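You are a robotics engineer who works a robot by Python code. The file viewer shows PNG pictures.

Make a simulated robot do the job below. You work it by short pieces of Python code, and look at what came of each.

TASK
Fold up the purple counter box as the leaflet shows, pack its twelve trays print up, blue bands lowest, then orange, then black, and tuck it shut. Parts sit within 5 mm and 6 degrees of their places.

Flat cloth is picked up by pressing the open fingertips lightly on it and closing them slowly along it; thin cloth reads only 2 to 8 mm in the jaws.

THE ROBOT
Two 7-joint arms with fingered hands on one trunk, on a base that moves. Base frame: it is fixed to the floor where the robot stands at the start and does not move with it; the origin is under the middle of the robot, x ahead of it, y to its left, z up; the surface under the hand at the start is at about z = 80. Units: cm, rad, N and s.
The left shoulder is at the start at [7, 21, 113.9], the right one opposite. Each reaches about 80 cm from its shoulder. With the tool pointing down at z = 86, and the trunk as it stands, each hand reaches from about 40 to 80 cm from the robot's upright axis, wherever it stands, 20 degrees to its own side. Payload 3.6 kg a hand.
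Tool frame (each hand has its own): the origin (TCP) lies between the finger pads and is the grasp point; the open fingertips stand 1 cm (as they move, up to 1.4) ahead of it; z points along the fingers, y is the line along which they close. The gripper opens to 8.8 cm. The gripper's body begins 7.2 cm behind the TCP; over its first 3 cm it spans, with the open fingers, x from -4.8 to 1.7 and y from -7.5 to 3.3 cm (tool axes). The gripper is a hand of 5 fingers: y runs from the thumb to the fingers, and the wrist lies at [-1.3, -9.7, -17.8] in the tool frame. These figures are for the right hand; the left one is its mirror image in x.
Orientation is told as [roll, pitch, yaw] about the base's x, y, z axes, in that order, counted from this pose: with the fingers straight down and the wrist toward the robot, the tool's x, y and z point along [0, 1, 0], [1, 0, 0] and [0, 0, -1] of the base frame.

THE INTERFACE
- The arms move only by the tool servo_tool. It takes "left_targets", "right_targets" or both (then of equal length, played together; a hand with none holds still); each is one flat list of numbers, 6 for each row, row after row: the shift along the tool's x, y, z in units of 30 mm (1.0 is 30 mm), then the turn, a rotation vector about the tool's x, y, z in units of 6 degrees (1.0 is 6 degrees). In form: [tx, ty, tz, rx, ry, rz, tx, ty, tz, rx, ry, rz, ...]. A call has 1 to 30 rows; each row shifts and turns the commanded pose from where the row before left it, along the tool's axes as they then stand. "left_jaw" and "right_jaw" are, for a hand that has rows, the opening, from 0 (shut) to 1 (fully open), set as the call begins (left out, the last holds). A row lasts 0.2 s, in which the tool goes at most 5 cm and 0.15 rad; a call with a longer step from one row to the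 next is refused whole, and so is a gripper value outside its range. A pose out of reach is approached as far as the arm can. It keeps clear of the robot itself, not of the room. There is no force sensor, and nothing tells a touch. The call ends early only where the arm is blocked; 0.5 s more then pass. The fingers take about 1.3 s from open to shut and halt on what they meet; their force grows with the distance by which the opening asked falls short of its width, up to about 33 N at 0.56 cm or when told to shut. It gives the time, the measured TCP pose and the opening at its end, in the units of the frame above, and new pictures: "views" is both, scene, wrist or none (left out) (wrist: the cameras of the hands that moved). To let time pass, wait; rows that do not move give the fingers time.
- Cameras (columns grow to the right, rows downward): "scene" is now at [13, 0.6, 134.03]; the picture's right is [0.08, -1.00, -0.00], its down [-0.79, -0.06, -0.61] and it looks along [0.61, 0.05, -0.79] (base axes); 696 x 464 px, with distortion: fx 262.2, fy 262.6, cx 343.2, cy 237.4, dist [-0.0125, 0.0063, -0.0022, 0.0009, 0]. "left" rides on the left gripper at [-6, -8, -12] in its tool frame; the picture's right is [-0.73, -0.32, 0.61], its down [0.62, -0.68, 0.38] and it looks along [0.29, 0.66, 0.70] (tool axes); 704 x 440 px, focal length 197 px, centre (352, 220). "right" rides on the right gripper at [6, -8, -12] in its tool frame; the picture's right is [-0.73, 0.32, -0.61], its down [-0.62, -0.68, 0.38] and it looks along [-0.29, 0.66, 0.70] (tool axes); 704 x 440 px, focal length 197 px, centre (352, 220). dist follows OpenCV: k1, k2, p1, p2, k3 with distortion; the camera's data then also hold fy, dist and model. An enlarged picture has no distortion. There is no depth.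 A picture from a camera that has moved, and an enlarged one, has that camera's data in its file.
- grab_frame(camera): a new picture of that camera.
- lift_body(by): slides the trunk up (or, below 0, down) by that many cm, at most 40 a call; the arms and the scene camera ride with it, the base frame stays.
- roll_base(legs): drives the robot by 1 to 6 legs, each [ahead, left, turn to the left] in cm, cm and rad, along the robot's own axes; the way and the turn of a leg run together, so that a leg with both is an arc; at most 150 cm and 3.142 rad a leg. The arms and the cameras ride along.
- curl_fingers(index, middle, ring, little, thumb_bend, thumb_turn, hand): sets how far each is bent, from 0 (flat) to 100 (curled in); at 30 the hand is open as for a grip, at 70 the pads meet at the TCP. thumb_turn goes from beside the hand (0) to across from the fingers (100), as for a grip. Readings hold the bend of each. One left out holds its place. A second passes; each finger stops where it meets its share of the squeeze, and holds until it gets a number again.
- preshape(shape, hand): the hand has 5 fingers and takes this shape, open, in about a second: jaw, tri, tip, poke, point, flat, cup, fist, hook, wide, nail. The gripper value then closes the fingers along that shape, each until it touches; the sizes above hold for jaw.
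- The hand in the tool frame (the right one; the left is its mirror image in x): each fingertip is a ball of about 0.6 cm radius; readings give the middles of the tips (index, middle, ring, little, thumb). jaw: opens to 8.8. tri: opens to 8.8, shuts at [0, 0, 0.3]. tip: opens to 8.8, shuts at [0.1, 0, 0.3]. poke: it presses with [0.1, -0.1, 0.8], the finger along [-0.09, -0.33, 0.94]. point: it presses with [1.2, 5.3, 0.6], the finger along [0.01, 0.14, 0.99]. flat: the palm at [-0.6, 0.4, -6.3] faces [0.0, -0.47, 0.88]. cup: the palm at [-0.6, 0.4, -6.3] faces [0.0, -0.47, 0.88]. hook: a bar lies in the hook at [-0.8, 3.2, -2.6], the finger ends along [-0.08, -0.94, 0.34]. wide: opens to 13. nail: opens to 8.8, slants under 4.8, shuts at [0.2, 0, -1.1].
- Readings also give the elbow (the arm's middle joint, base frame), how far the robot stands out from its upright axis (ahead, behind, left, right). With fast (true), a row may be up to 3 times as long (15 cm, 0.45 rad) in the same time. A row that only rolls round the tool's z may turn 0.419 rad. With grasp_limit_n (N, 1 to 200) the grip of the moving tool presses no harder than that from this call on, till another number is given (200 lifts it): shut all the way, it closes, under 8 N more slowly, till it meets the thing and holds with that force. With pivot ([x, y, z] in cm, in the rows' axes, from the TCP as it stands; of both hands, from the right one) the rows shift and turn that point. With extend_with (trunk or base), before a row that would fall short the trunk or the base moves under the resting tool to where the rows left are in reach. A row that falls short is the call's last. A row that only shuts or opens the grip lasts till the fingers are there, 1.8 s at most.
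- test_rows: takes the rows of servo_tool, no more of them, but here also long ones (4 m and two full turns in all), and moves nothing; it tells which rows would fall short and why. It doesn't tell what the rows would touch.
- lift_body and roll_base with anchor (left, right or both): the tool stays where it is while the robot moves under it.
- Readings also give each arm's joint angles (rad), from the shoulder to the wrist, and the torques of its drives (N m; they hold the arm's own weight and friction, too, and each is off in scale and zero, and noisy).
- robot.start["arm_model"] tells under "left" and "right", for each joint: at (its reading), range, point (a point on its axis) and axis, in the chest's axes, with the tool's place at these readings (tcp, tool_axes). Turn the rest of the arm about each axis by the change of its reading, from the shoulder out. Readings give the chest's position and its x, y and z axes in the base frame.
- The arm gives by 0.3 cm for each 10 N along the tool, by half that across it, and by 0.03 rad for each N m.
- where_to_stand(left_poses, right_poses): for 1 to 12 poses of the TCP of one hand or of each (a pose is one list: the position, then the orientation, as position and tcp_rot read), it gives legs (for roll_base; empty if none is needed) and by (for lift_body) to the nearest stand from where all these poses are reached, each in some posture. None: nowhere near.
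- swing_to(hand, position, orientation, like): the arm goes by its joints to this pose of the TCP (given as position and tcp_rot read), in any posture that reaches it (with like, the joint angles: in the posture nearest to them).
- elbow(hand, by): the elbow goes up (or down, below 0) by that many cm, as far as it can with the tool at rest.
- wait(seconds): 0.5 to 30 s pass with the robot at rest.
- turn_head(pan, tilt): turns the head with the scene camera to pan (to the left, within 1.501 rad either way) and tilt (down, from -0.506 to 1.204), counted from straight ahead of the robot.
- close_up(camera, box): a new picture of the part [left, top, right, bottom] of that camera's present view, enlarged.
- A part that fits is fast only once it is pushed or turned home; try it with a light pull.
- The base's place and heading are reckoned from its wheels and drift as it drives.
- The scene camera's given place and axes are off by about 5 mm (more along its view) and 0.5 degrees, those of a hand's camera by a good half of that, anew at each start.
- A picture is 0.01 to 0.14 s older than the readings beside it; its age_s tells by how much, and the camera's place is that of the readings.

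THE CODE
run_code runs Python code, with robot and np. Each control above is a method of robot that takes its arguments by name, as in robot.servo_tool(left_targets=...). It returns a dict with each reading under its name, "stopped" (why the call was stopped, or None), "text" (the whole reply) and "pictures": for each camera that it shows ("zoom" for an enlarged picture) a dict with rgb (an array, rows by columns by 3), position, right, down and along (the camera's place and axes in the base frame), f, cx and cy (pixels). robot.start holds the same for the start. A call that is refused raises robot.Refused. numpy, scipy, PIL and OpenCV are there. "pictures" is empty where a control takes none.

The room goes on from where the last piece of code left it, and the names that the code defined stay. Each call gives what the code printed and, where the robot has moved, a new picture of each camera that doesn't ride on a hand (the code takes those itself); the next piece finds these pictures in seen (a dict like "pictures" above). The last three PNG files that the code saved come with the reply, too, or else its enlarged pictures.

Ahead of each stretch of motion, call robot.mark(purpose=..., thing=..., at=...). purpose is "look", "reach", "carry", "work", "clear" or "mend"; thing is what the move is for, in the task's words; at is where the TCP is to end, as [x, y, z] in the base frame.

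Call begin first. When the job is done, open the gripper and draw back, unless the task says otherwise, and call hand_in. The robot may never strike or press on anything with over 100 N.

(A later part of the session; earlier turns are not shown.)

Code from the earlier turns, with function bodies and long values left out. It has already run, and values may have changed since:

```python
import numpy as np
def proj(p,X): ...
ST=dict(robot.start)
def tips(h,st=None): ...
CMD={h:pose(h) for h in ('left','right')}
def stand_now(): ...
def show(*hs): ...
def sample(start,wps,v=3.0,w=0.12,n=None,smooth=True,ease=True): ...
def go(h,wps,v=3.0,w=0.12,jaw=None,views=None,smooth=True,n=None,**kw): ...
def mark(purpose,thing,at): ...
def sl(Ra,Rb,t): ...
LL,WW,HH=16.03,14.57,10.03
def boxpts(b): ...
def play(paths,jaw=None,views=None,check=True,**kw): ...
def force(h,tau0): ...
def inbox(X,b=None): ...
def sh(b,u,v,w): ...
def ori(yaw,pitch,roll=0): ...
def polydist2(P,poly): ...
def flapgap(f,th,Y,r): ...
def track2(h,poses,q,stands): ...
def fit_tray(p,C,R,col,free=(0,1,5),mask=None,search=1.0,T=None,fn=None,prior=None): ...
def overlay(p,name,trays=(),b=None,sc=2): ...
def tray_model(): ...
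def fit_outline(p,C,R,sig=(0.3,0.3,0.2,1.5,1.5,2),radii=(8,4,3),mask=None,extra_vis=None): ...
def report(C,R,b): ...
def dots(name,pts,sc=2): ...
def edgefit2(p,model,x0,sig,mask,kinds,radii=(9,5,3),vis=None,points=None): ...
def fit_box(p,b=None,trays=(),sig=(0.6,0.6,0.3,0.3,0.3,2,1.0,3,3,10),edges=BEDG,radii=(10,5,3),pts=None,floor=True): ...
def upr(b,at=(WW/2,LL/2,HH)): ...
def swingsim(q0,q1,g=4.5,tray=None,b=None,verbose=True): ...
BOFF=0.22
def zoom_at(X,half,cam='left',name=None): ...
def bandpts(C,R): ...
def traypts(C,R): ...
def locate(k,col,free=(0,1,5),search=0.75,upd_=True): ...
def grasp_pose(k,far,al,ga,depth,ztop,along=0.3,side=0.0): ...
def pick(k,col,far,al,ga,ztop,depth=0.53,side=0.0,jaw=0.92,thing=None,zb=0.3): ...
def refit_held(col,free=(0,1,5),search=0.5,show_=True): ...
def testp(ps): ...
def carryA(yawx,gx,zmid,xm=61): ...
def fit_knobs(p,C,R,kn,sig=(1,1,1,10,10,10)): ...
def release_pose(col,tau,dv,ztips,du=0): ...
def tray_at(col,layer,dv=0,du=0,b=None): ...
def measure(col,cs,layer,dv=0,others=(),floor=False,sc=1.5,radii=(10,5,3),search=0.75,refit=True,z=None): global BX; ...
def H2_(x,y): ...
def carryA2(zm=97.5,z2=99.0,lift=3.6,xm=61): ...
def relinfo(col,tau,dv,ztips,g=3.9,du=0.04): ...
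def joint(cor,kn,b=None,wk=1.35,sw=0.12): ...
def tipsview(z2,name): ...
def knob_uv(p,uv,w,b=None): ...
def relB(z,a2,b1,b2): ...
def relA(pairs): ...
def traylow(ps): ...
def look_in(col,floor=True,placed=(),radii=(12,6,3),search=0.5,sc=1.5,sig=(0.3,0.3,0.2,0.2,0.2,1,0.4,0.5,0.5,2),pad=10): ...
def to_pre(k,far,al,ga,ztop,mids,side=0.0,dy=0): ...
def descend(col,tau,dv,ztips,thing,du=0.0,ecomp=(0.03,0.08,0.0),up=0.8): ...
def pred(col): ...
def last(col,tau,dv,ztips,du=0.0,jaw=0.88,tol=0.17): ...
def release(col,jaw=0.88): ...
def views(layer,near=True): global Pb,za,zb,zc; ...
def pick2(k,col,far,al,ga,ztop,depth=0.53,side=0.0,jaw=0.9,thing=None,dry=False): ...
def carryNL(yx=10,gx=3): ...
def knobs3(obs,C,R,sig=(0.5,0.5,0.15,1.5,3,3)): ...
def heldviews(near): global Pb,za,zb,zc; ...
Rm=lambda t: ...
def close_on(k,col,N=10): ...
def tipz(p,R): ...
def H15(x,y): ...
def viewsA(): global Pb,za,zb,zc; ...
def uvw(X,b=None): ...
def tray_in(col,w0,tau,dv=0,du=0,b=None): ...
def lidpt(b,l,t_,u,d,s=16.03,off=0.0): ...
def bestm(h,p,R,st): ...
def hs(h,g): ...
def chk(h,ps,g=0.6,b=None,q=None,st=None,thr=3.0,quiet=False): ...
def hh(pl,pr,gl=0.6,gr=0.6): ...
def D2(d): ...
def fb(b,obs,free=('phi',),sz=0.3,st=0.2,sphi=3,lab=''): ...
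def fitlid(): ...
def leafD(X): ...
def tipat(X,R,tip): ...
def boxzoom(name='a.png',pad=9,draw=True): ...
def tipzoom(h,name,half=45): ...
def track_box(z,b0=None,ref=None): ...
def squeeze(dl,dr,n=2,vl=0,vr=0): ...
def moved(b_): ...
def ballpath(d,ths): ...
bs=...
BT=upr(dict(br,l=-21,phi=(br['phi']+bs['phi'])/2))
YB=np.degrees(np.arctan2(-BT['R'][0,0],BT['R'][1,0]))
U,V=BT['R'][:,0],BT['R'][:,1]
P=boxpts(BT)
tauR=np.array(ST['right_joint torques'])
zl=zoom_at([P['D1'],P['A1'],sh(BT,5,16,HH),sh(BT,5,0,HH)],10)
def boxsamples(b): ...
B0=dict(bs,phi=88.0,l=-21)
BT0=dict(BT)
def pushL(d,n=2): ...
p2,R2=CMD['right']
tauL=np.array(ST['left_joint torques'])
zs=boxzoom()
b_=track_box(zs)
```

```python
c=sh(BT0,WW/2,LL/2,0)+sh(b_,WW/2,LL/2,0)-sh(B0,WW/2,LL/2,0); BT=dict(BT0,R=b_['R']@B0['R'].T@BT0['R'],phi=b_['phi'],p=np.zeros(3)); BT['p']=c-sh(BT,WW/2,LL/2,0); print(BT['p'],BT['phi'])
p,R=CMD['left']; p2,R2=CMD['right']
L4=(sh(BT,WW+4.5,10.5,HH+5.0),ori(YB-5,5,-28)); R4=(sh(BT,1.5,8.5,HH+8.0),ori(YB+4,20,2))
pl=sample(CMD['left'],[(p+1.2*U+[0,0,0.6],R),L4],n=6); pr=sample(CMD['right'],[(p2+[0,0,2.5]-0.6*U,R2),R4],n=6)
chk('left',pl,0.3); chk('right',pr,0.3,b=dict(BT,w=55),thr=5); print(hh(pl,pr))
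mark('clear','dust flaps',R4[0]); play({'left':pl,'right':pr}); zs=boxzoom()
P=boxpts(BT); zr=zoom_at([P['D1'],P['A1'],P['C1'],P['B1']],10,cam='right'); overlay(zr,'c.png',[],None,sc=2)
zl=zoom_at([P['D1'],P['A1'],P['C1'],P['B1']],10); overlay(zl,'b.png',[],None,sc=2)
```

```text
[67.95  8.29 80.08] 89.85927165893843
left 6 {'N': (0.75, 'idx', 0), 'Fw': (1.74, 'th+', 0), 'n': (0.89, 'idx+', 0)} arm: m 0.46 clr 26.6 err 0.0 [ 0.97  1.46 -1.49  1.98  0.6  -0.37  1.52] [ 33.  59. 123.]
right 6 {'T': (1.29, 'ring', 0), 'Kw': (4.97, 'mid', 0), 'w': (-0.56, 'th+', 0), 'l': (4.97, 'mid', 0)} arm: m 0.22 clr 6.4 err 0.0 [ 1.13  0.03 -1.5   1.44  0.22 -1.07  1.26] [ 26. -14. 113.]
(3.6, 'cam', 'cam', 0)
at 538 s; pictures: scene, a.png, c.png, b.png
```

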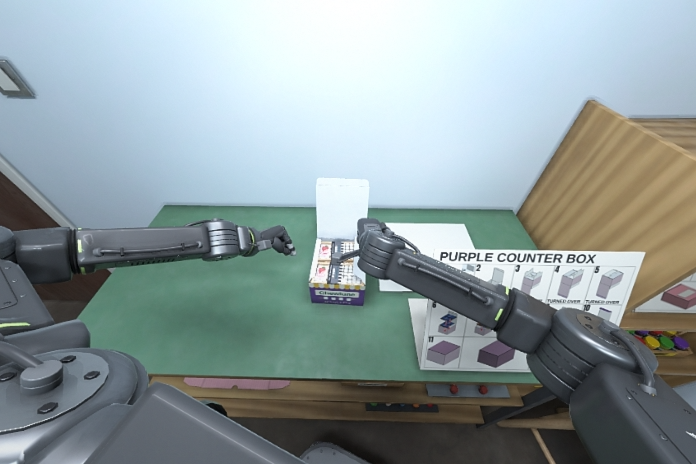

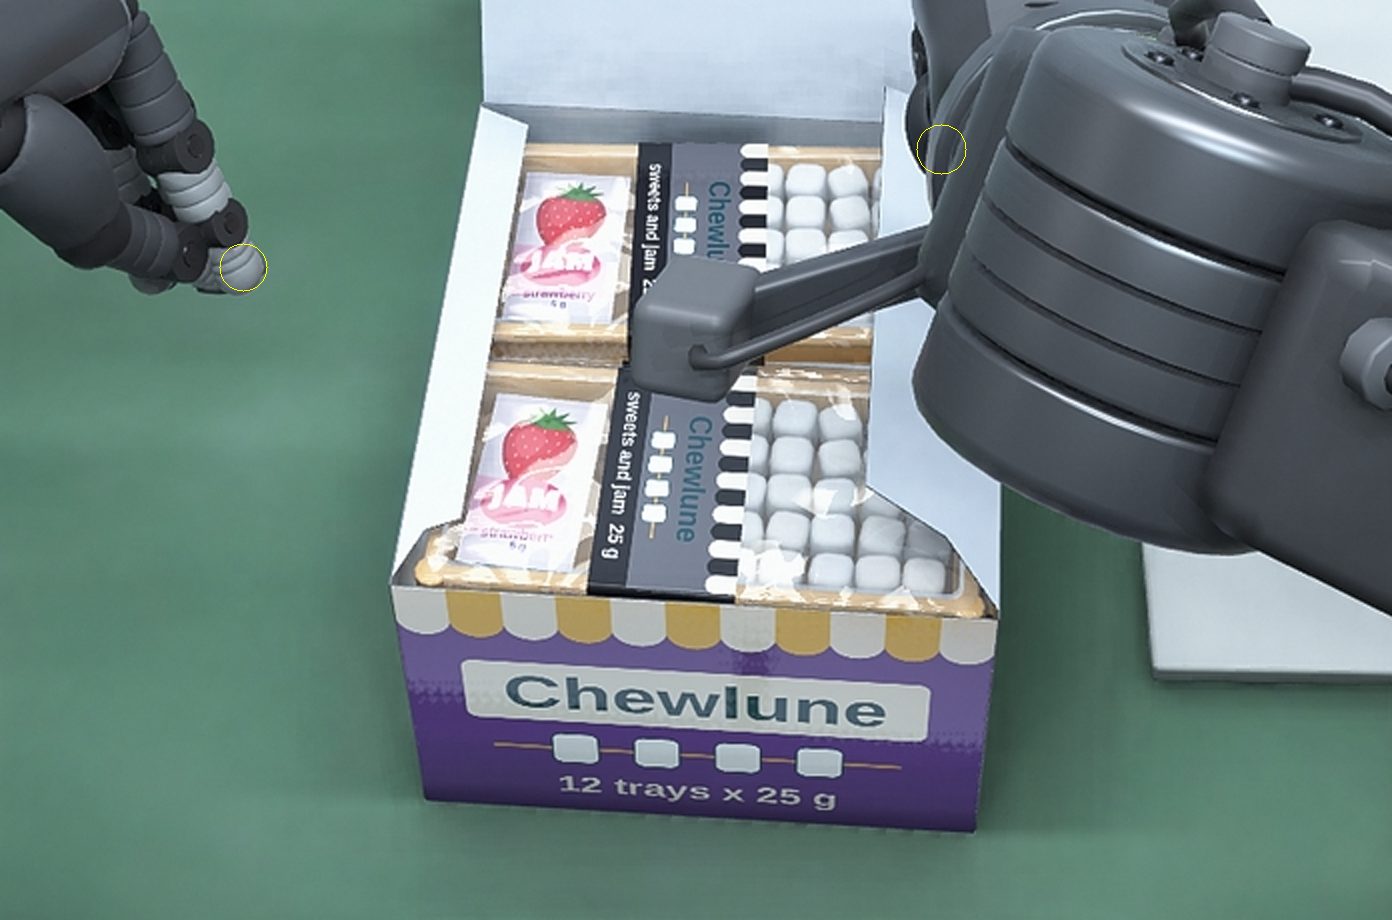

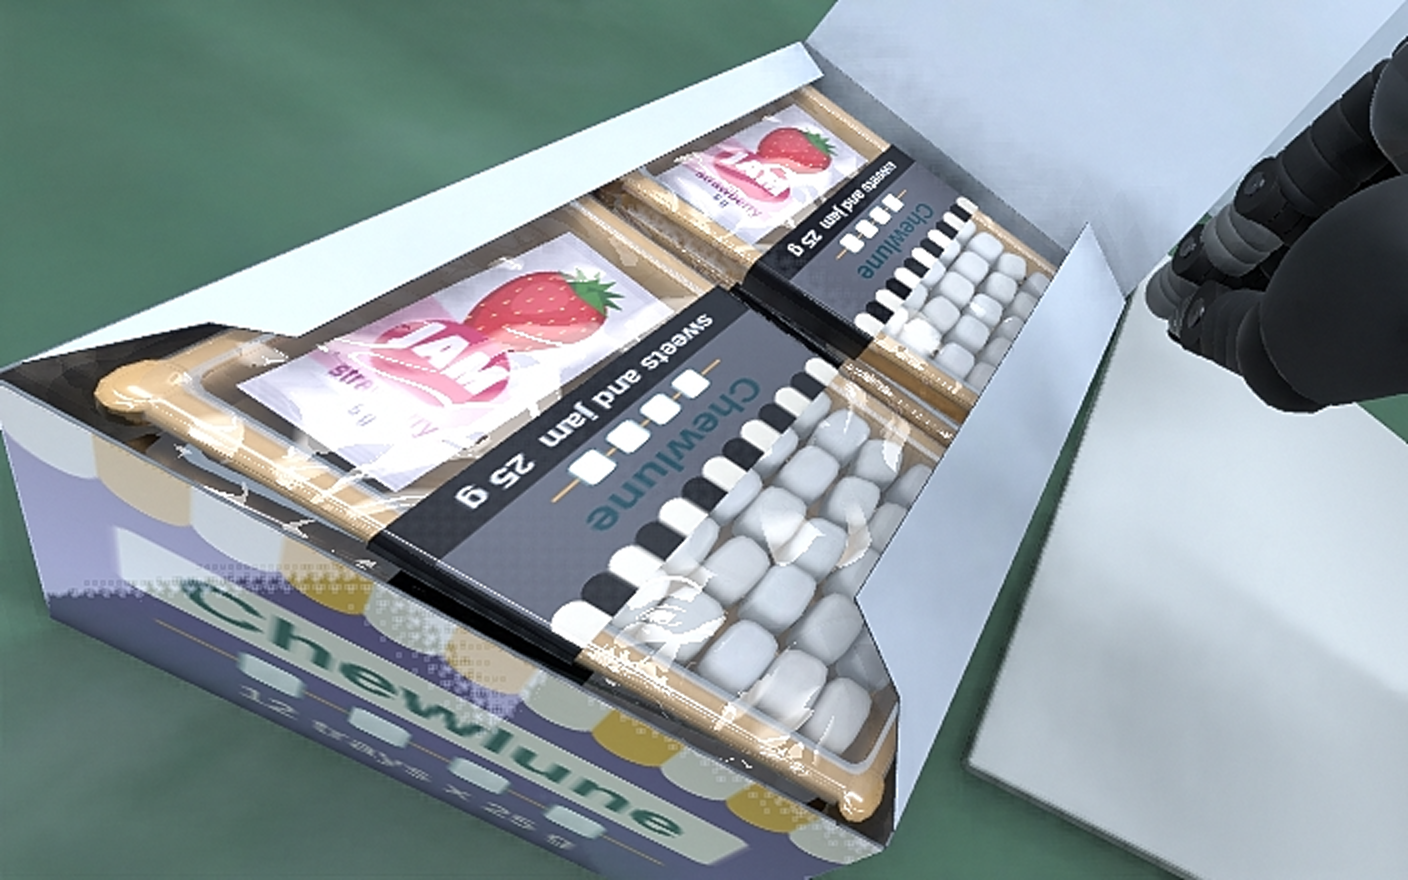

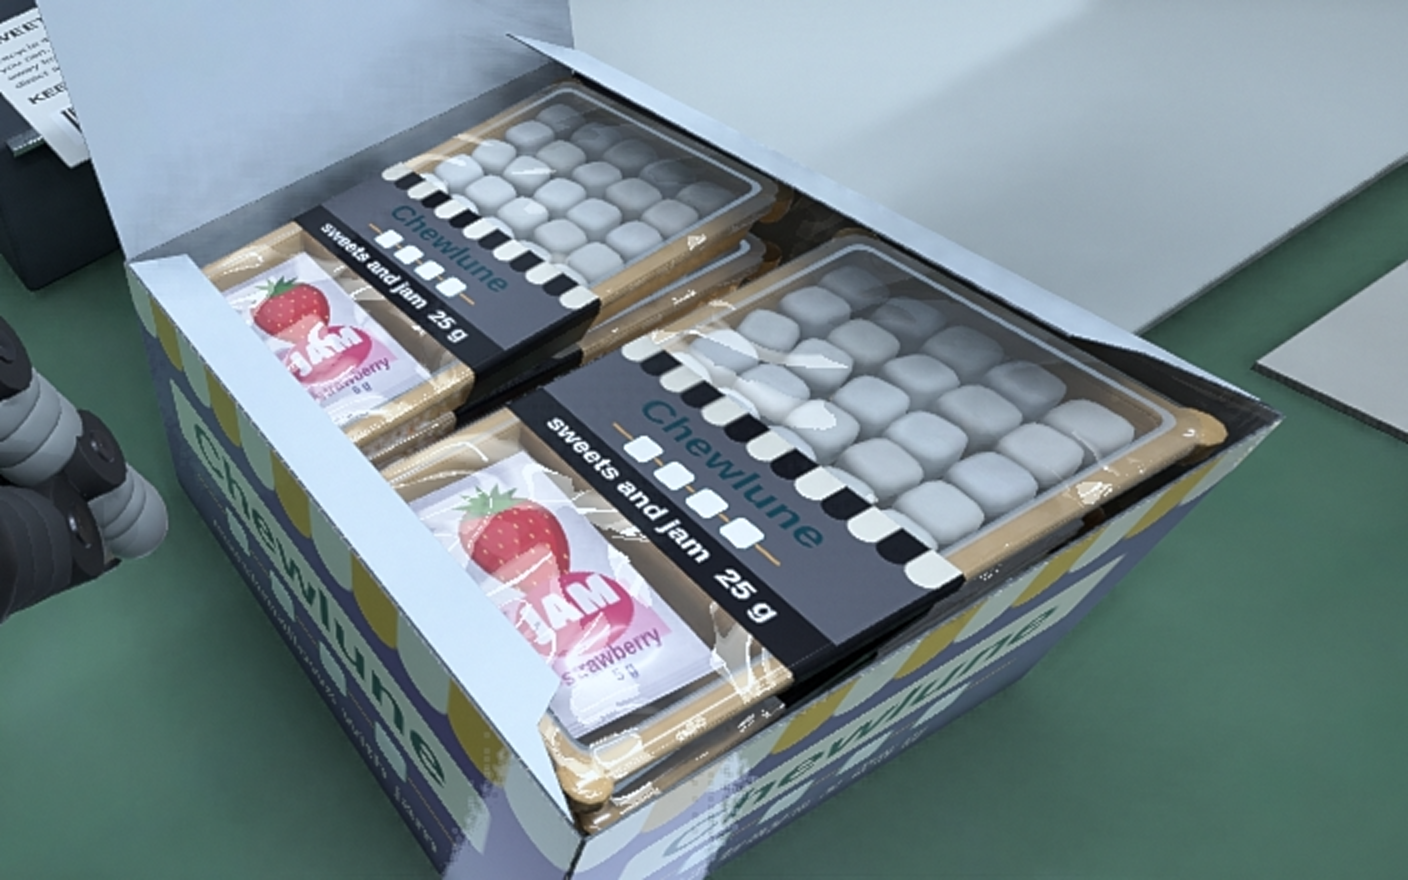

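```python
BT['w']=55; BT['n']=88
bl=fb(BT,[(zl,D2(dict(D1=(1284,415),C1=(585,838),B1=(127,263),w_3=(507,35),n_1=(186,255),n_2=(560,680),C0=(470,910))))] if 0 else [(zl,D2(dict(D1=(1284,415),C1=(585,838),B1=(127,263),w_3=(507,35),n_1=(186,255),n_2=(560,680),D0=(1022,680))))],free=('phi','w','n'),lab='left')
br=fb(BT,[(zr,D2(dict(D1=(890,846),B1=(806,40),n_1=(823,75),n_2=(300,336),w_2=(856,597),w_3=(1087,221),C0=(51,617))))],free=('phi','w','n'),lab='right')
for z_,b,nm in ((zl,bl,'left'),(zr,br,'right')):
    for col in 'AB':
        C=sh(b,WW/2,4.03 if col=='A' else 12.0,9.85); R=b['R']
        C2,R2,ncc,fr,x=fit_tray(z_,C+BOFF*R[:,0],R,'black',free=(0,1,5),mask=np.ones(np.asarray(z_['rgb']).shape[:2],bool),search=0.5)
        print(nm,col,np.round(uvw(C2-BOFF*R2[:,0],b),2),'yaw %.1f ncc %.2f'%(x[2],ncc))
```

```text
left A0 [67.95  8.56 80.15] yaw -4.21 tilt [ 0.56 -0.07] {'phi': '89.87+-0.23', 'w': '55.26+-0.98', 'n': '87.42+-2.59'} [('D1', 0.3), ('C1', 1.0), ('B1', 0.5), ('w_3', 1.7), ('n_1', 0.4), ('n_2', 0.5), ('D0', 0.8)]
right A0 [67.96  8.32 79.92] yaw -4.57 tilt [0.01 0.14] {'phi': '89.85+-0.21', 'w': '57.30+-0.79', 'n': '91.76+-3.41'} [('D1', 0.8), ('B1', 0.8), ('n_1', 0.5), ('n_2', 0.9), ('w_2', 0.6), ('w_3', 1.4), ('C0', 0.6)]
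left A [7.21 4.22 9.85] yaw 2.5 ncc 0.96
left B [ 7.19 12.23  9.85] yaw -0.8 ncc 0.94
right A [7.12 4.38 9.85] yaw 2.7 ncc 0.94
right B [ 7.07 12.34  9.85] yaw -0.9 ncc 0.88
at 538 s; pictures: none, as the robot has not moved
```

```python
for z_,b,nm in ((zl,bl,'left'),(zr,br,'right')):
    for col in 'AB':
        C=sh(b,WW/2,4.03 if col=='A' else 12.0,9.57); R=b['R']
        C2,R2,ncc,fr,x=fit_tray(z_,C+BOFF*R[:,0],R,'black',free=(0,1,5),mask=np.ones(np.asarray(z_['rgb']).shape[:2],bool),search=0.5)
        print(nm,col,np.round(uvw(C2-BOFF*R2[:,0],b),2),'yaw %.1f ncc %.2f'%(x[2],ncc))
P=boxpts(BT); z1=zoom_at([P['l_1'],P['l_2'],P['t_2'],P['A1'],P['B1']],8,cam='scene'); overlay(z1,'a.png',[],None,sc=2)
z2=zoom_at([P['l_1'],P['l_2'],P['t_2'],P['t_3'],P['A1'],P['B1']],10,cam='right'); overlay(z2,'b.png',[],None,sc=2)
print(proj(z1,[P['l_1'],P['l_2'],P['B1']])*2,proj(z2,[P['l_1'],P['l_2'],P['B1']])*2)
```

```text
left A [7.03 3.98 9.57] yaw 2.5 ncc 0.98
left B [ 7.01 12.13  9.57] yaw -0.8 ncc 0.98
right A [7.17 4.12 9.57] yaw 2.7 ncc 0.98
right B [ 7.11 12.2   9.57] yaw -0.9 ncc 0.95
[[1015.86  193.57]
 [ 384.54  170.11]
 [ 394.68  805.53]] [[1063.89  457.12]
 [ 700.96   73.43]
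 [ 324.1   525.84]]
at 542 s; pictures: a.png, b.png
```

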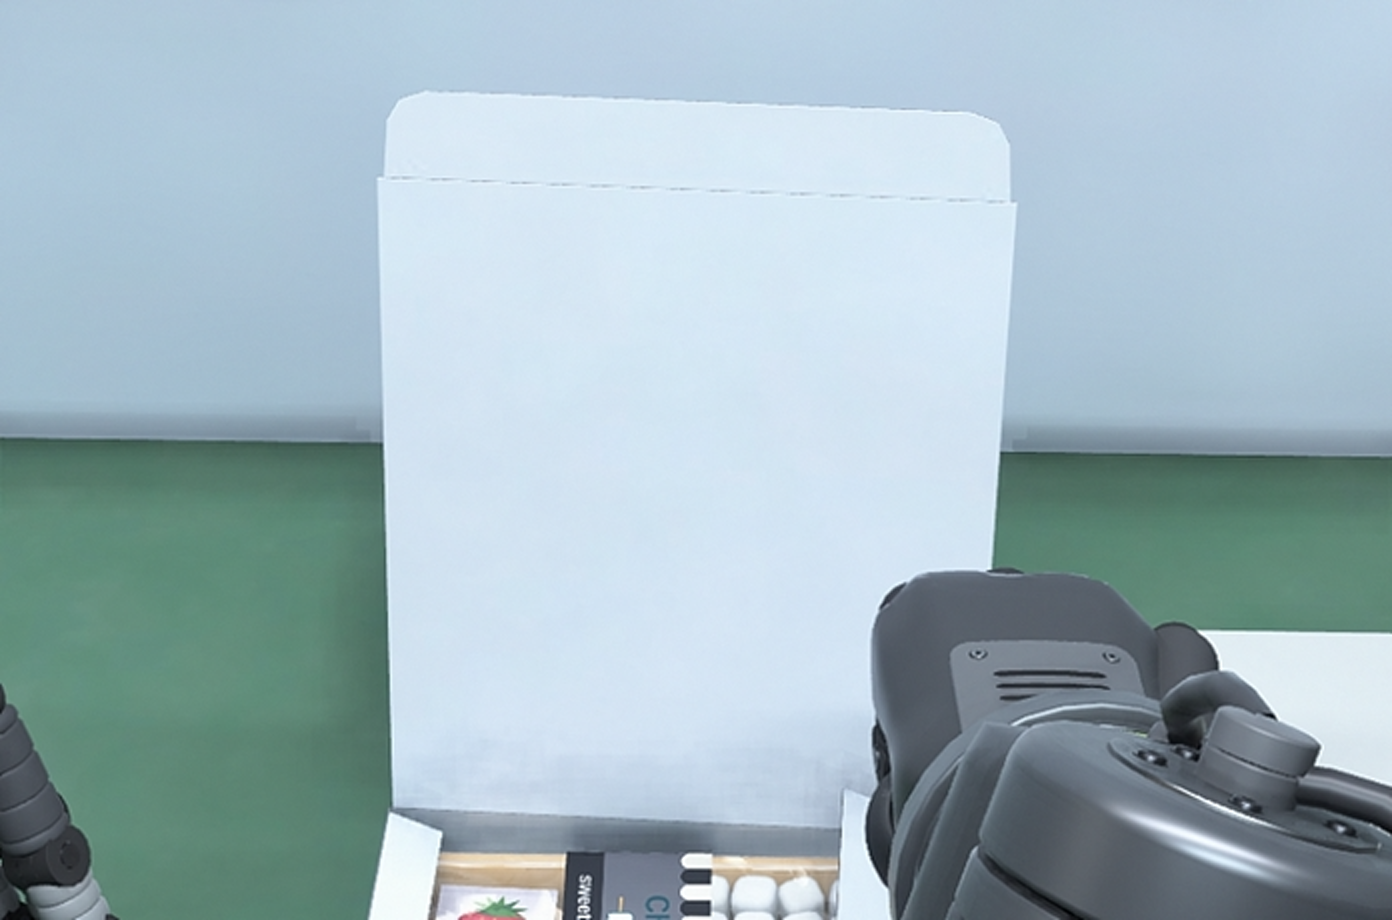

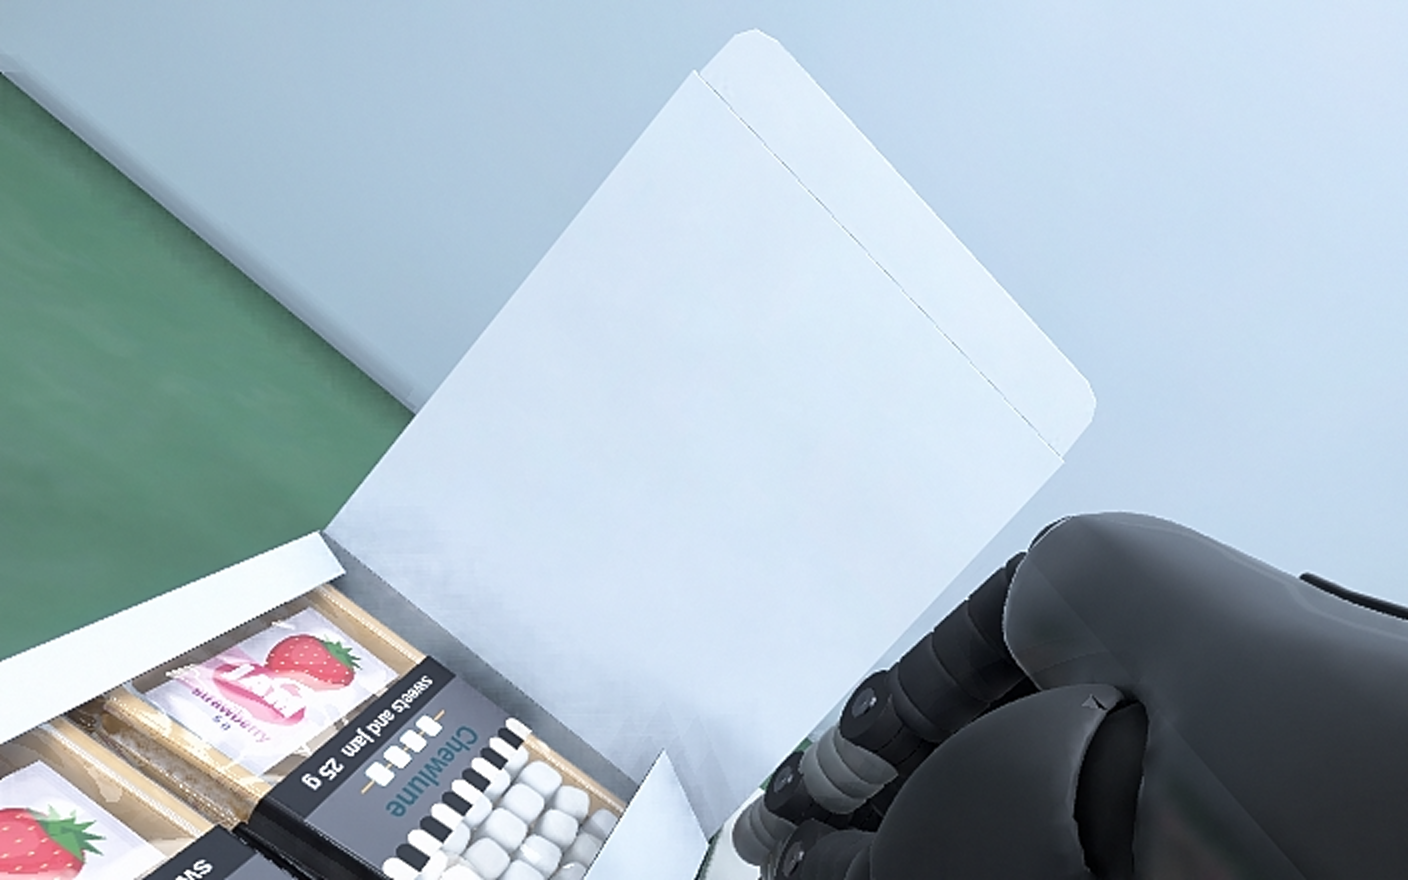

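```python
joint([(zs,(WW,0,HH),H2_(483,104)),(zs,(WW,LL,HH),H2_(391,585)),(zs,(0,LL,HH),H2_(997,618)),(zs,(WW,LL,0),H2_(425,798)),(zs,(0,LL,0),H2_(975,830))],[('B6',zs,(1,1),H2_(429,571)),('B6',zs,(-1,1),H2_(967,602))],b=BT)
joint([(zl,(WW,0,HH),H2_(127,263)),(zl,(WW,LL,HH),H2_(585,838)),(zl,(0,LL,HH),H2_(1284,415)),(zl,(0,LL,0),H2_(1022,680))],[('B6',zl,(1,1),H2_(580,772)),('B6',zl,(-1,1),H2_(1198,424))],b=bl)
joint([(zr,(WW,0,HH),H2_(806,40)),(zr,(0,LL,HH),H2_(890,846)),(zr,(WW,LL,0),H2_(51,617))],[('B6',zr,(1,1),H2_(133,385)),('B6',zr,(-1,1),H2_(858,793))],b=br)
b2=fb(dict(br,l=-21,t=0),[(z2,D2(dict(l_1=(1064,461),l_2=(695,70),B1=(323,531),w_3=(664,750),n_1=(346,574)))),(zr,D2(dict(D1=(890,846),C0=(51,617),w_2=(856,597))))],free=('l','w'),lab='right')
```

```text
[ 0.01  0.09 -0.12  0.18 -0.11  0.14 -0.05 -0.02] {'B6': array([ 7.27, 12.03,  0.05])}
[-0.1  0.2 -0.1 -0.2 -0.1  0.1  0.6 -0.1 -0.3  0.1 -0.7  0.1  0.7 -0.2 -0.6]
[-0.   -0.01 -0.03  0.16  0.02 -0.05  0.05 -0.  ] {'B6': array([ 7.08, 12.08, -0.9 ])}
[ 0.1 -0.  -0.1 -0.   0.   0.2  0.1 -0.1  0.1  0.2 -0.1 -0.2 -1.3]
[ 0.02 -0.01 -0.13  0.33 -0.06  0.08 -0.05 -0.1 ] {'B6': array([ 7.32, 12.16, -0.63])}
[-0.6  0.6 -0.1  0.1  0.2 -0.2 -0.3 -0.4  0.8  0.2 -1.1]
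right A0 [67.92  8.29 79.9 ] yaw -4.70 tilt [-0.09  0.12] {'l': '-18.91+-0.45', 'w': '56.70+-0.59'} [('l_1', 0.7), ('l_2', 0.3), ('B1', 0.4), ('w_3', 0.7), ('n_1', 0.5), ('D1', 0.1), ('C0', 0.4), ('w_2', 0.5)]
at 542 s; pictures: none, as the robot has not moved
```

```python
BT['l']=-19.3; BT['t']=0; BT['w']=56; YB=np.degrees(np.arctan2(-BT['R'][0,0],BT['R'][1,0])); U,V=BT['R'][:,0],BT['R'][:,1]
def tuckgap(b,l,t_,X,r):
    Y=inbox(X,b); a=np.radians(l); a2=np.radians(l+t_); D=Y[:,1:]-[16.03*np.sin(a),HH+16.03*np.cos(a)]; d=D@[np.sin(a2),np.cos(a2)]; n_=D@[-np.cos(a2),np.sin(a2)]
    g=np.hypot(polydist2(np.stack([Y[:,0],d],1),[(0.3,0),(0.35,1.4),(1.1,2.05),(13.47,2.05),(14.22,1.4),(14.27,0)]),n_)-r; i=g.argmin(); return g[i],i,n_[i],d[i]
def sph(h,P,g):
    Sp,Nm=hs(h,g); return P[0]+Sp[:,:3]@P[1].T,Sp[:,3],Nm
LS=3.0
best=[]
for yw in (0,10,20):
  for pit in (0,10):
    for rl in (-70,-80,-90):
      RS=ori(YB+yw,LS+pit,rl); X,r,Nm=sph('left',(np.zeros(3),RS),0.3); nrm=lidpt(BT,LS,0,0,0,s=0,off=1)-lidpt(BT,LS,0,0,0,s=0); i=(X@nrm+r).argmax()
      PS=lidpt(BT,LS,0,8.5,0,s=12.0,off=-r[i]-0.03)-X[i]; X=X+PS; Y=inbox(X,BT); m=(Y[:,0]-r<14.3)&(Y[:,1]-r<7)
      o=track2('left',sample(CMD['left'],[(PS,RS)],n=10),ST['left_joint angles'],stand_now())
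      print(yw,pit,rl,Nm[i],PS.round(1),'top w %.1f'%(Y[m,2]+r[m]).max(),'m %.2f err %.1f'%(min(x['m'] for x in o),max(x['err'] for x in o)),o[-1]['q'].round(2))
g=1.9; FR=np.array([-0.9,g,0.35])
for u_ in (5,7.5):
  for pit in (15,25,35):
    for yw in (0,12):
      RP=ori(YB+yw,pit,0); P0=tipat(lidpt(BT,-19.3,0,u_,2.9,off=1.1),RP,FR); P1=tipat(lidpt(BT,-19.3,0,u_,1.2,off=1.0),RP,FR)
      o=track2('right',sample(CMD['right'],[P0,P1],n=10),ST['right_joint angles'],stand_now()); print(u_,pit,yw,P0[0].round(1),'reach %.1f m %.2f clr %.1f err %.1f'%(max(np.linalg.norm(x['W']-x['S']) for x in o),min(x['m'] for x in o),min(x['c'] for x in o),max(x['err'] for x in o)))
```

```text
0 0 -70 lit+ [ 64.1  12.1 104. ] top w 29.8 m 0.54 err 0.0 [ 0.76  1.08 -1.08  1.74  0.59 -0.08  1.91]
0 0 -80 lit+ [ 64.1  12.5 104.9] top w 28.6 m 0.55 err 0.0 [ 0.64  1.05 -0.98  1.69  0.68  0.1   1.86]
0 0 -90 lit+ [ 64.1  13.1 105.6] top w 27.6 m 0.55 err 0.0 [ 0.63  1.03 -1.01  1.63  0.83  0.3   1.8 ]
0 10 -70 lit+ [ 63.8  12.1 103.5] top w 28.0 m 0.54 err 0.0 [ 0.52  1.   -0.82  1.73  0.16 -0.03  2.07]
0 10 -80 lit+ [ 63.6  12.6 104.3] top w 27.8 m 0.55 err 0.0 [ 0.43  0.94 -0.71  1.66  0.26  0.16  2.  ]
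0 10 -90 lit+ [ 63.5  13.2 105.1] top w 27.5 m 0.55 err 0.0 [ 0.42  0.91 -0.72  1.57  0.41  0.36  1.94]
10 0 -70 idx+ [ 65.   13.9 100.1] top w 25.0 m 0.55 err 0.0 [ 0.46  0.99 -0.8   1.74 -0.01 -0.21  2.37]
10 0 -80 idx+ [ 65.   13.6 100.6] top w 24.0 m 0.55 err 0.0 [ 0.29  0.85 -0.57  1.67 -0.06 -0.05  2.36]
10 0 -90 idx+ [ 65.   13.5 101.2] top w 23.2 m 0.55 err 0.0 [ 0.22  0.72 -0.43  1.6  -0.04  0.12  2.31]
10 10 -70 ring+ [ 64.8  12.9 102.5] top w 27.0 m 0.54 err 0.0 [ 0.4   0.94 -0.71  1.78 -0.31 -0.22  2.47]
10 10 -80 lit+ [ 64.4  12.  104.3] top w 27.8 m 0.54 err 0.0 [ 0.28  0.8  -0.5   1.74 -0.34 -0.07  2.45]
10 10 -90 lit+ [ 64.2  12.6 105.1] top w 27.5 m 0.54 err 0.0 [ 0.19  0.66 -0.34  1.67 -0.29  0.14  2.38]
20 0 -70 idx+ [ 65.5  13.6 100.1] top w 24.8 m 0.33 err 0.0 [ 0.48  0.96 -0.87  1.81 -0.29 -0.47  2.67]
20 0 -80 idx+ [ 65.6  13.3 100.6] top w 23.9 m 0.23 err 0.0 [ 0.27  0.81 -0.59  1.75 -0.51 -0.3   2.77]
20 0 -90 idx+ [ 65.6  13.1 101.2] top w 23.2 m 0.26 err 0.0 [ 0.14  0.57 -0.31  1.67 -0.62 -0.07  2.73]
20 10 -70 ring+ [ 65.5  12.5 102.5] top w 27.0 m 0.30 err 0.0 [ 0.49  0.94 -0.86  1.84 -0.49 -0.52  2.7 ]
20 10 -80 ring+ [ 65.3  12.7 103.1] top w 26.6 m 0.15 err 0.0 [ 0.27  0.79 -0.56  1.77 -0.76 -0.3   2.85]
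20 10 -90 ring+ [ 65.1  13.  103.7] top w 26.1 m 0.18 err 0.0 [ 0.11  0.48 -0.2   1.69 -0.89  0.03  2.78]
5 15 0 [ 73.8  13.7 107.5] reach 58.3 m 0.11 clr 7.2 err 8.5
5 15 12 [ 73.6  13.3 107.5] reach 58.9 m 0.04 clr 7.1 err 3.3
5 25 0 [ 73.8  13.7 107.1] reach 58.2 m 0.04 clr 7.2 err 3.1
5 25 12 [ 73.6  13.3 107.1] reach 58.7 m 0.10 clr 7.0 err 7.3
5 35 0 [ 73.9  13.7 106.8] reach 58.0 m 0.05 clr 7.1 err 2.2
5 35 12 [ 73.8  13.4 106.8] reach 58.7 m 0.05 clr 6.9 err 0.0
7.5 15 0 [ 74.   16.2 107.5] reach 57.9 m 0.05 clr 7.3 err 7.3
7.5 15 12 [ 73.8  15.8 107.5] reach 58.5 m 0.09 clr 7.2 err 8.5
7.5 25 0 [ 74.   16.2 107.1] reach 58.3 m 0.08 clr 7.2 err 8.7
7.5 25 12 [ 73.8  15.8 107.1] reach 58.6 m 0.03 clr 7.2 err 2.5
7.5 35 0 [ 74.1  16.2 106.8] reach 58.1 m 0.09 clr 7.2 err 8.6
7.5 35 12 [ 74.   15.8 106.8] reach 59.0 m 0.05 clr 6.7 err 7.5
at 542 s; pictures: none, as the robot has not moved
```

```python
def forkpose(l,u,s=13.2,off=0.0,pit=None,rl=-80): return (lidpt(BT,l,0,u,0,s=s,off=off),ori(YB,l if pit is None else pit,rl))
gL=1.7; l0=-19.3
Pa=forkpose(l0,17.2,pit=-12); Pb_=forkpose(l0+1,11.3,pit=-12)
p,R=CMD['left']
pl=sample(CMD['left'],[(sh(BT,WW+6.0,3.0,19.5),sl(R,Pa[1],0.6)),(Pa[0]+1.8*U+0.6*V,sl(R,Pa[1],0.97)),Pa],v=2.6,w=0.125); print(len(pl))
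o=chk('left',pl,gL,thr=6); print([round(float(x['m']),2) for x in o])
pl2=sample(Pa,[Pb_],v=2); o=chk('left',pl2,gL,q=o[-1]['q'])
pl3=sample(Pb_,[forkpose(l,11.3,pit=l+4*(l<0)) for l in (-10,0,8)],v=1.8); o=chk('left',pl3,gL,q=o[-1]['q'],b=dict(BT,l=8)); X,r,Nm=sph('left',pl3[-1],gL); Y=inbox(X,BT); m=(Y[:,0]-r<14.3); print('top',(Y[m,2]+r[m]).max())
gR=1.9; FR=np.array([-0.9,gR,0.35]); RP=ori(YB+5,25,0)
Q0=tipat(lidpt(BT,3,0,8.8,3.6,off=-2.0),RP,FR); Q1=tipat(lidpt(BT,3,0,8.8,3.1,off=0.9),RP,FR); Q2=tipat(lidpt(BT,3,0,8.8,1.35,off=1.1),RP,FR)
pr=sample(CMD['right'],[(sh(BT,5,7.5,25),sl(CMD['right'][1],RP,0.6)),Q0,Q1,Q2],v=2); o=chk('right',pr,gR,b=dict(BT,l=3),thr=6); print([(round(float(np.linalg.norm(x['W']-x['S'])),1),round(float(x['m']),2)) for x in o])
print(hh([pl3[-1]]*len(pr),pr,gL,gR)); print([round(float(tuckgap(BT,3,0,*sph('right',P_,gR)[:2])[0]),2) for P_ in pr])
```

```text
10
left 10 {'l': (2.29, 'idx', 9)} arm: m 0.04 clr 23.1 err 0.0 [ 0.83  1.04 -1.04  1.09  2.82 -0.62 -0.04] [ 39.  51. 115.]
[0.58, 0.66, 0.75, 0.42, 0.18, 0.07, 0.08, 0.04, 0.04, 0.04]
left 4 {'l': (0.8, 'idx', 3)} arm: m 0.05 clr 22.7 err 0.0 [ 0.87  0.99 -1.1   1.19  2.77 -0.46  0.02] [ 40.  50. 115.]
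left 5 {'l': (-0.74, 'th+', 2)} arm: m 0.02 clr 17.5 err 0.0 [ 0.35  0.98 -0.55  1.49  2.84 -0.37 -0.5 ] [ 34.  53. 110.]
top 25.873043215918106
right 11 {'w': (5.54, 'th', 0), 'l': (1.11, 'idx', 10)} arm: m 0.07 clr 7.8 err 0.0 [ 1.29 -0.33 -1.42  0.97  0.29 -0.99  1.14] [ 30.  -4. 119.]
[(48.6, 0.32), (48.4, 0.29), (48.5, 0.27), (48.8, 0.25), (49.3, 0.24), (50.1, 0.23), (51.1, 0.21), (52.5, 0.15), (54.2, 0.11), (55.4, 0.08), (55.6, 0.07)]
(2.3, 'th', 'th', 10)
[5.2, 4.46, 4.1, 3.75, 3.6, 3.3, 2.79, 1.95, 0.72, 0.38, 0.35]
at 542 s; pictures: none, as the robot has not moved
```

```python
def fk2(l,u,R,s=13.0,off=0.0): return (lidpt(BT,l,0,u,0,s=s,off=off),R)
for yw,pit,rl in [(5,0,-60),(12,0,-60),(12,0,-70),(20,0,-70),(12,5,-65),(5,8,-65),(0,8,-60)]:
    RF=ori(YB+yw,pit,rl); Pa=fk2(l0,17.2,RF); Pb_=fk2(l0+1,11.3,RF); p,R=CMD['left']
    pl=sample(CMD['left'],[(sh(BT,WW+6.0,3.0,19.5),sl(R,RF,0.6)),(Pa[0]+1.8*U+0.6*V,sl(R,RF,0.97)),Pa],v=2.6,w=0.125)+sample(Pa,[Pb_],v=2); pl3=sample(Pb_,[fk2(l,11.3,RF) for l in (-10,0,8)],v=1.8)
    print(yw,pit,rl,end=' '); o=chk('left',pl,gL); o=chk('left',pl3,gL,q=o[-1]['q'],quiet=True); X,r,Nm=sph('left',pl3[-1],gL); print('   m %.2f'%min(x['m'] for x in o),o[-1]['q'].round(2),'tuck gap',[(round(float(a[0]),2),Nm[a[1]]) for a in [tuckgap(BT,12,92,X,r)]])
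for yw,pit,rl,u_ in [(5,25,0,8.8),(15,25,0,8.8),(25,25,0,8.8),(15,15,0,8.8),(15,35,0,8.8),(15,25,10,8.8),(15,25,0,7),(5,25,0,7),(0,25,15,8.8)]:
    RP=ori(YB+yw,pit,rl); Q0=tipat(lidpt(BT,4,0,u_,3.6,off=-2.0),RP,FR); Q1=tipat(lidpt(BT,4,0,u_,3.1,off=0.9),RP,FR); Q2=tipat(lidpt(BT,4,0,u_,1.35,off=1.1),RP,FR)
    pr=sample(CMD['right'],[(sh(BT,5,7.5,25),sl(CMD['right'][1],RP,0.6)),Q0,Q1,Q2],v=2); print(yw,pit,rl,u_,end=' '); o=chk('right',pr,gR,b=dict(BT,l=4),thr=0)
```

```text
5 0 -60 left 13 {'l': (0.7, 'idxP+', 12)} arm: m 0.38 clr 26.7 err 0.0 [ 1.2   1.1  -1.55  1.41  2.32 -0.13  0.32] [ 41.  52. 120.]
   m 0.55 [ 1.53  1.22 -2.02  1.71  2.31  0.09  0.44] tuck gap [(-0.47, 'thP+')]
12 0 -60 left 13 {'l': (0.47, 'idxP+', 12)} arm: m 0.36 clr 28.0 err 0.0 [ 1.65  1.05 -2.21  1.51  2.24  0.18  0.7 ] [ 42.  50. 126.]
   m 0.07 [ 1.89  1.12 -2.5   1.8   2.46  0.35  0.5 ] tuck gap [(-0.55, 'thP+')]
12 0 -70 left 13 {'l': (0.7, 'idx', 12)} arm: m 0.26 clr 30.6 err 0.0 [ 1.47  1.07 -2.05  1.46  1.72  0.29  1.23] [ 42.  51. 123.]
   m 0.43 [ 1.54  1.2  -2.14  1.75  2.09  0.36  0.8 ] tuck gap [(0.11, 'thP+')]
20 0 -70 left 13 {'l': (0.56, 'idxP+', 12)} arm: m 0.56 clr 20.0 err 0.0 [ 0.59  1.01 -0.8   1.57  0.31 -0.23  2.19] [ 37.  52. 112.]
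   m 0.68 [ 0.31  1.06 -0.57  1.84  0.15 -0.35  2.3 ] tuck gap [(0.01, 'thP+')]
12 5 -65 left 13 {'l': (0.32, 'idxP+', 12)} arm: m 0.57 clr 27.4 err 0.0 [ 1.2   1.11 -1.64  1.5   2.11  0.15  0.58] [ 41.  52. 120.]
   m 0.50 [ 1.35  1.24 -1.88  1.78  2.36  0.32  0.35] tuck gap [(0.01, 'thP+')]
5 8 -65 left 13 {'l': (0.46, 'idxP+', 12)} arm: m 0.30 clr 21.9 err 0.3 [ 0.77  1.04 -1.    1.4   2.46 -0.15 -0.09] [ 39.  52. 114.]
   m 0.38 [ 0.67  1.2  -1.01  1.69  2.48  0.02 -0.05] tuck gap [(0.23, 'thP+')]
0 8 -60 left 13 {'l': (0.55, 'idx', 12)} arm: m 0.17 clr 24.7 err 0.0 [ 0.96  1.06 -1.24  1.36  2.59 -0.22 -0.19] [ 40.  51. 117.]
   m 0.27 [ 0.91  1.23 -1.27  1.66  2.59 -0.05 -0.16] tuck gap [(-0.03, 'thP+')]
5 25 0 8.8 right 11 {} arm: m 0.08 clr 7.8 err 0.0 [ 1.29 -0.32 -1.42  1.    0.28 -1.    1.15] [ 30.  -4. 119.]
15 25 0 8.8 right 11 {} arm: m 0.17 clr 7.7 err 0.0 [ 1.31 -0.23 -1.43  1.06  0.41 -0.84  1.  ] [ 30.  -7. 119.]
25 25 0 8.8 right 11 {} arm: m 0.23 clr 7.6 err 0.0 [ 1.34 -0.17 -1.47  1.07  0.62 -0.67  0.8 ] [ 30.  -9. 119.]
15 15 0 8.8 right 11 {} arm: m 0.08 clr 7.7 err 0.0 [ 1.37 -0.32 -1.38  0.89  0.67 -0.92  0.78] [ 30.  -5. 121.]
15 35 0 8.8 right 11 {} arm: m 0.22 clr 7.7 err 0.0 [ 1.23 -0.18 -1.47  1.15  0.1  -0.78  1.22] [ 29.  -8. 116.]
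15 25 10 8.8 right 11 {} arm: m 0.23 clr 7.6 err 0.0 [ 1.29 -0.17 -1.4   1.08  0.55 -0.7   0.96] [ 29.  -9. 118.]
15 25 0 7 right 10 {} arm: m 0.23 clr 7.8 err 0.0 [ 1.3  -0.18 -1.43  1.12  0.42 -0.85  1.  ] [ 30.  -9. 119.]
5 25 0 7 right 11 {} arm: m 0.14 clr 7.8 err 0.0 [ 1.29 -0.26 -1.42  1.06  0.29 -1.01  1.14] [ 30.  -6. 118.]
0 25 15 8.8 right 11 {} arm: m 0.17 clr 7.7 err 0.0 [ 1.23 -0.23 -1.35  1.08  0.29 -0.88  1.25] [ 29.  -7. 117.]
at 542 s; pictures: none, as the robot has not moved
```

```python
gL=2.0
for yw,pit,rl in [(22,0,-62),(25,0,-66),(20,3,-55)]:
    RF=ori(YB+yw,pit,rl); Pa=fk2(l0,17.0,RF,s=12.0,off=-0.5); Pb_=fk2(l0+1,11.7,RF,s=12.0,off=0.2); p,R=CMD['left']
    pl=sample(CMD['left'],[(sh(BT,WW+5.0,4.0,18.5),sl(R,RF,0.6)),(Pa[0]+1.5*U+0.9*V,sl(R,RF,0.97)),Pa,Pb_],v=2.3,w=0.11); pl3=sample(Pb_,[fk2(l,11.7,RF,s=12.0) for l in (-10,2,14)],v=1.8)
    print(yw,pit,rl,end=' '); o=chk('left',pl,gL); print('  q6',[round(float(x['q'][5]),2) for x in o]); o=chk('left',pl3,gL,q=o[-1]['q'],quiet=True); X,r,Nm=sph('left',pl3[-1],gL)
    Y=inbox(X,BT); ls=np.arange(-10,40,0.5); gp=np.array([flapgap('l',l,Y,r)[0] for l in ls]); fr=ls[(gp>0)&(ls<30)]; print('   m %.2f'%min(x['m'] for x in o),o[-1]['q'].round(2),'lid free',fr.min(),fr.max(),'tuck gap',[(round(float(a[0]),2),Nm[a[1]]) for a in [tuckgap(BT,fr.max(),92,X,r)]],testp(pl+pl3))
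```

```text
22 0 -62 left 12 {'l': (0.81, 'idxP+', 11)} arm: m 0.55 clr 23.3 err 0.0 [ 0.8   1.08 -1.09  1.61  0.25 -0.36  2.33] [ 39.  52. 115.]
  q6 [-0.34, -0.29, -0.25, -0.22, -0.2, -0.19, -0.19, -0.2, -0.24, -0.29, -0.34, -0.36]
   m 0.48 [ 0.58  1.2  -0.95  1.91  0.04 -0.5   2.52] lid free -10.0 19.0 tuck gap [(-0.12, 'thP+')] every row is in reach
25 0 -66 left 12 {'l': (0.74, 'idx+', 11)} arm: m 0.39 clr 22.1 err 0.0 [ 0.73  1.06 -1.02  1.62  0.03 -0.38  2.56] [ 38.  52. 114.]
  q6 [-0.33, -0.29, -0.25, -0.23, -0.21, -0.21, -0.21, -0.22, -0.26, -0.31, -0.36, -0.38]
   m 0.29 [ 0.52  1.18 -0.92  1.92 -0.13 -0.53  2.71] lid free -10.0 19.0 tuck gap [(0.13, 'thP+')] every row is in reach
20 3 -55 left 11 {'l': (0.41, 'idxP+', 10)} arm: m 0.56 clr 24.5 err 0.0 [ 0.9   1.09 -1.18  1.62  0.36 -0.42  2.15] [ 39.  52. 117.]
  q6 [-0.34, -0.31, -0.28, -0.26, -0.25, -0.25, -0.26, -0.3, -0.35, -0.4, -0.42]
   m 0.59 [ 0.72  1.22 -1.08  1.92  0.16 -0.56  2.35] lid free -10.0 19.5 tuck gap [(-0.58, 'thP+')] every row is in reach
at 545 s; pictures: scene
```

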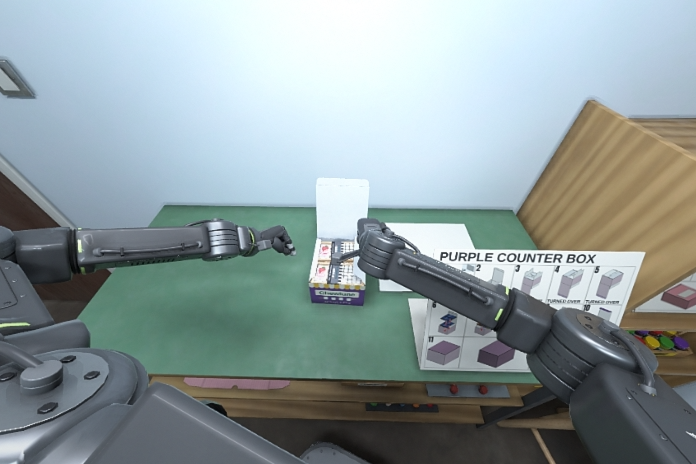

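```python
RF=ori(YB+22,0,-62); RF2=ori(YB+22,3,-70); sF=11.3
Pa=fk2(l0,17.0,RF,s=sF,off=-0.5); Pb_=fk2(l0+1,11.7,RF,s=sF,off=0.2); p,R=CMD['left']
pl=sample(CMD['left'],[(sh(BT,WW+5.0,4.0,18.0),sl(R,RF,0.6)),(Pa[0]+1.5*U+0.9*V,sl(R,RF,0.97)),Pa,Pb_],v=2.3,w=0.11); o=chk('left',pl,gL)
pl3=sample(Pb_,[fk2(l,11.7,sl(RF,RF2,f),s=sF) for l,f in ((-10,0.3),(0,0.7),(10.5,1))],v=1.5); o=chk('left',pl3,gL,q=o[-1]['q'],quiet=True); print(min(x['m'] for x in o),o[-1]['q'].round(2))
X,r,Nm=sph('left',pl3[-1],gL); Y=inbox(X,BT); ls=np.arange(-5,25,0.5); gp=np.array([flapgap('l',l,Y,r)[0] for l in ls]); print(ls[gp>0],[(round(float(a[0]),2),Nm[a[1]]) for a in [tuckgap(BT,15,92,X,r)]])
RP=ori(YB+15,30,8); Q0=tipat(lidpt(BT,4,0,8.6,4.2,off=-2.5),RP,FR); pl_=pl+pl3
pr=sample(CMD['right'],[(sh(BT,4.0,8.5,24.5),sl(CMD['right'][1],RP,0.6)),Q0],n=len(pl_)); chk('right',pr,gR,b=dict(BT,l=4),thr=6); c_=hh(pl_,pr,gL,gR); print(c_)
assert c_[0]>2.5
mark('reach','lid',Pb_[0]); play({'left':pl,'right':pr[:len(pl)]},jaw={'left':0.32,'right':0.3})
print(np.round([uvw(X,BT) for X in tips('left')],2).tolist()); Y=inbox(tips('left'),BT); print([round(float(flapgap('l',l0,Y[[i]],np.array([0.6]))[2]),2) for i in range(5)])
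zl=tipzoom('left','b.png',110); P=boxpts(BT); z1=zoom_at([P['l_1'],P['l_2'],P['t_2'],P['A1'],P['B1']],12,cam='scene'); overlay(z1,'a.png',[],None,sc=2)
```

```text
left 12 {'l': (0.82, 'idxP+', 11)} arm: m 0.55 clr 22.9 err 0.0 [ 0.78  1.07 -1.07  1.6   0.22 -0.35  2.35] [ 38.  52. 115.]
0.33956881375351333 [ 0.32  1.08 -0.67  1.82 -0.24 -0.36  2.66]
[-5.  -4.5 -4.  10.5 11.  11.5 12.  12.5 13.  13.5 14.  14.5 15.  15.5 16. ] [(1.48, 'thP+')]
right 17 {'w': (5.1, 'th', 0), 'l': (4.0, 'ring', 13)} arm: m 0.34 clr 7.4 err 0.0 [ 1.27 -0.06 -1.41  1.39  0.33 -0.85  1.14] [ 29. -12. 117.]
(6.2, 'cam', 'idxP+', 12)
[[12.08, -5.65, 20.86], [12.71, -5.35, 19.52], [13.54, -5.17, 18.51], [15.0, -4.67, 17.84], [10.66, -1.78, 20.37]]
[-1.75, -1.91, -2.08, -1.83, 1.74]
at 548 s; pictures: scene, b.png, a.png
```

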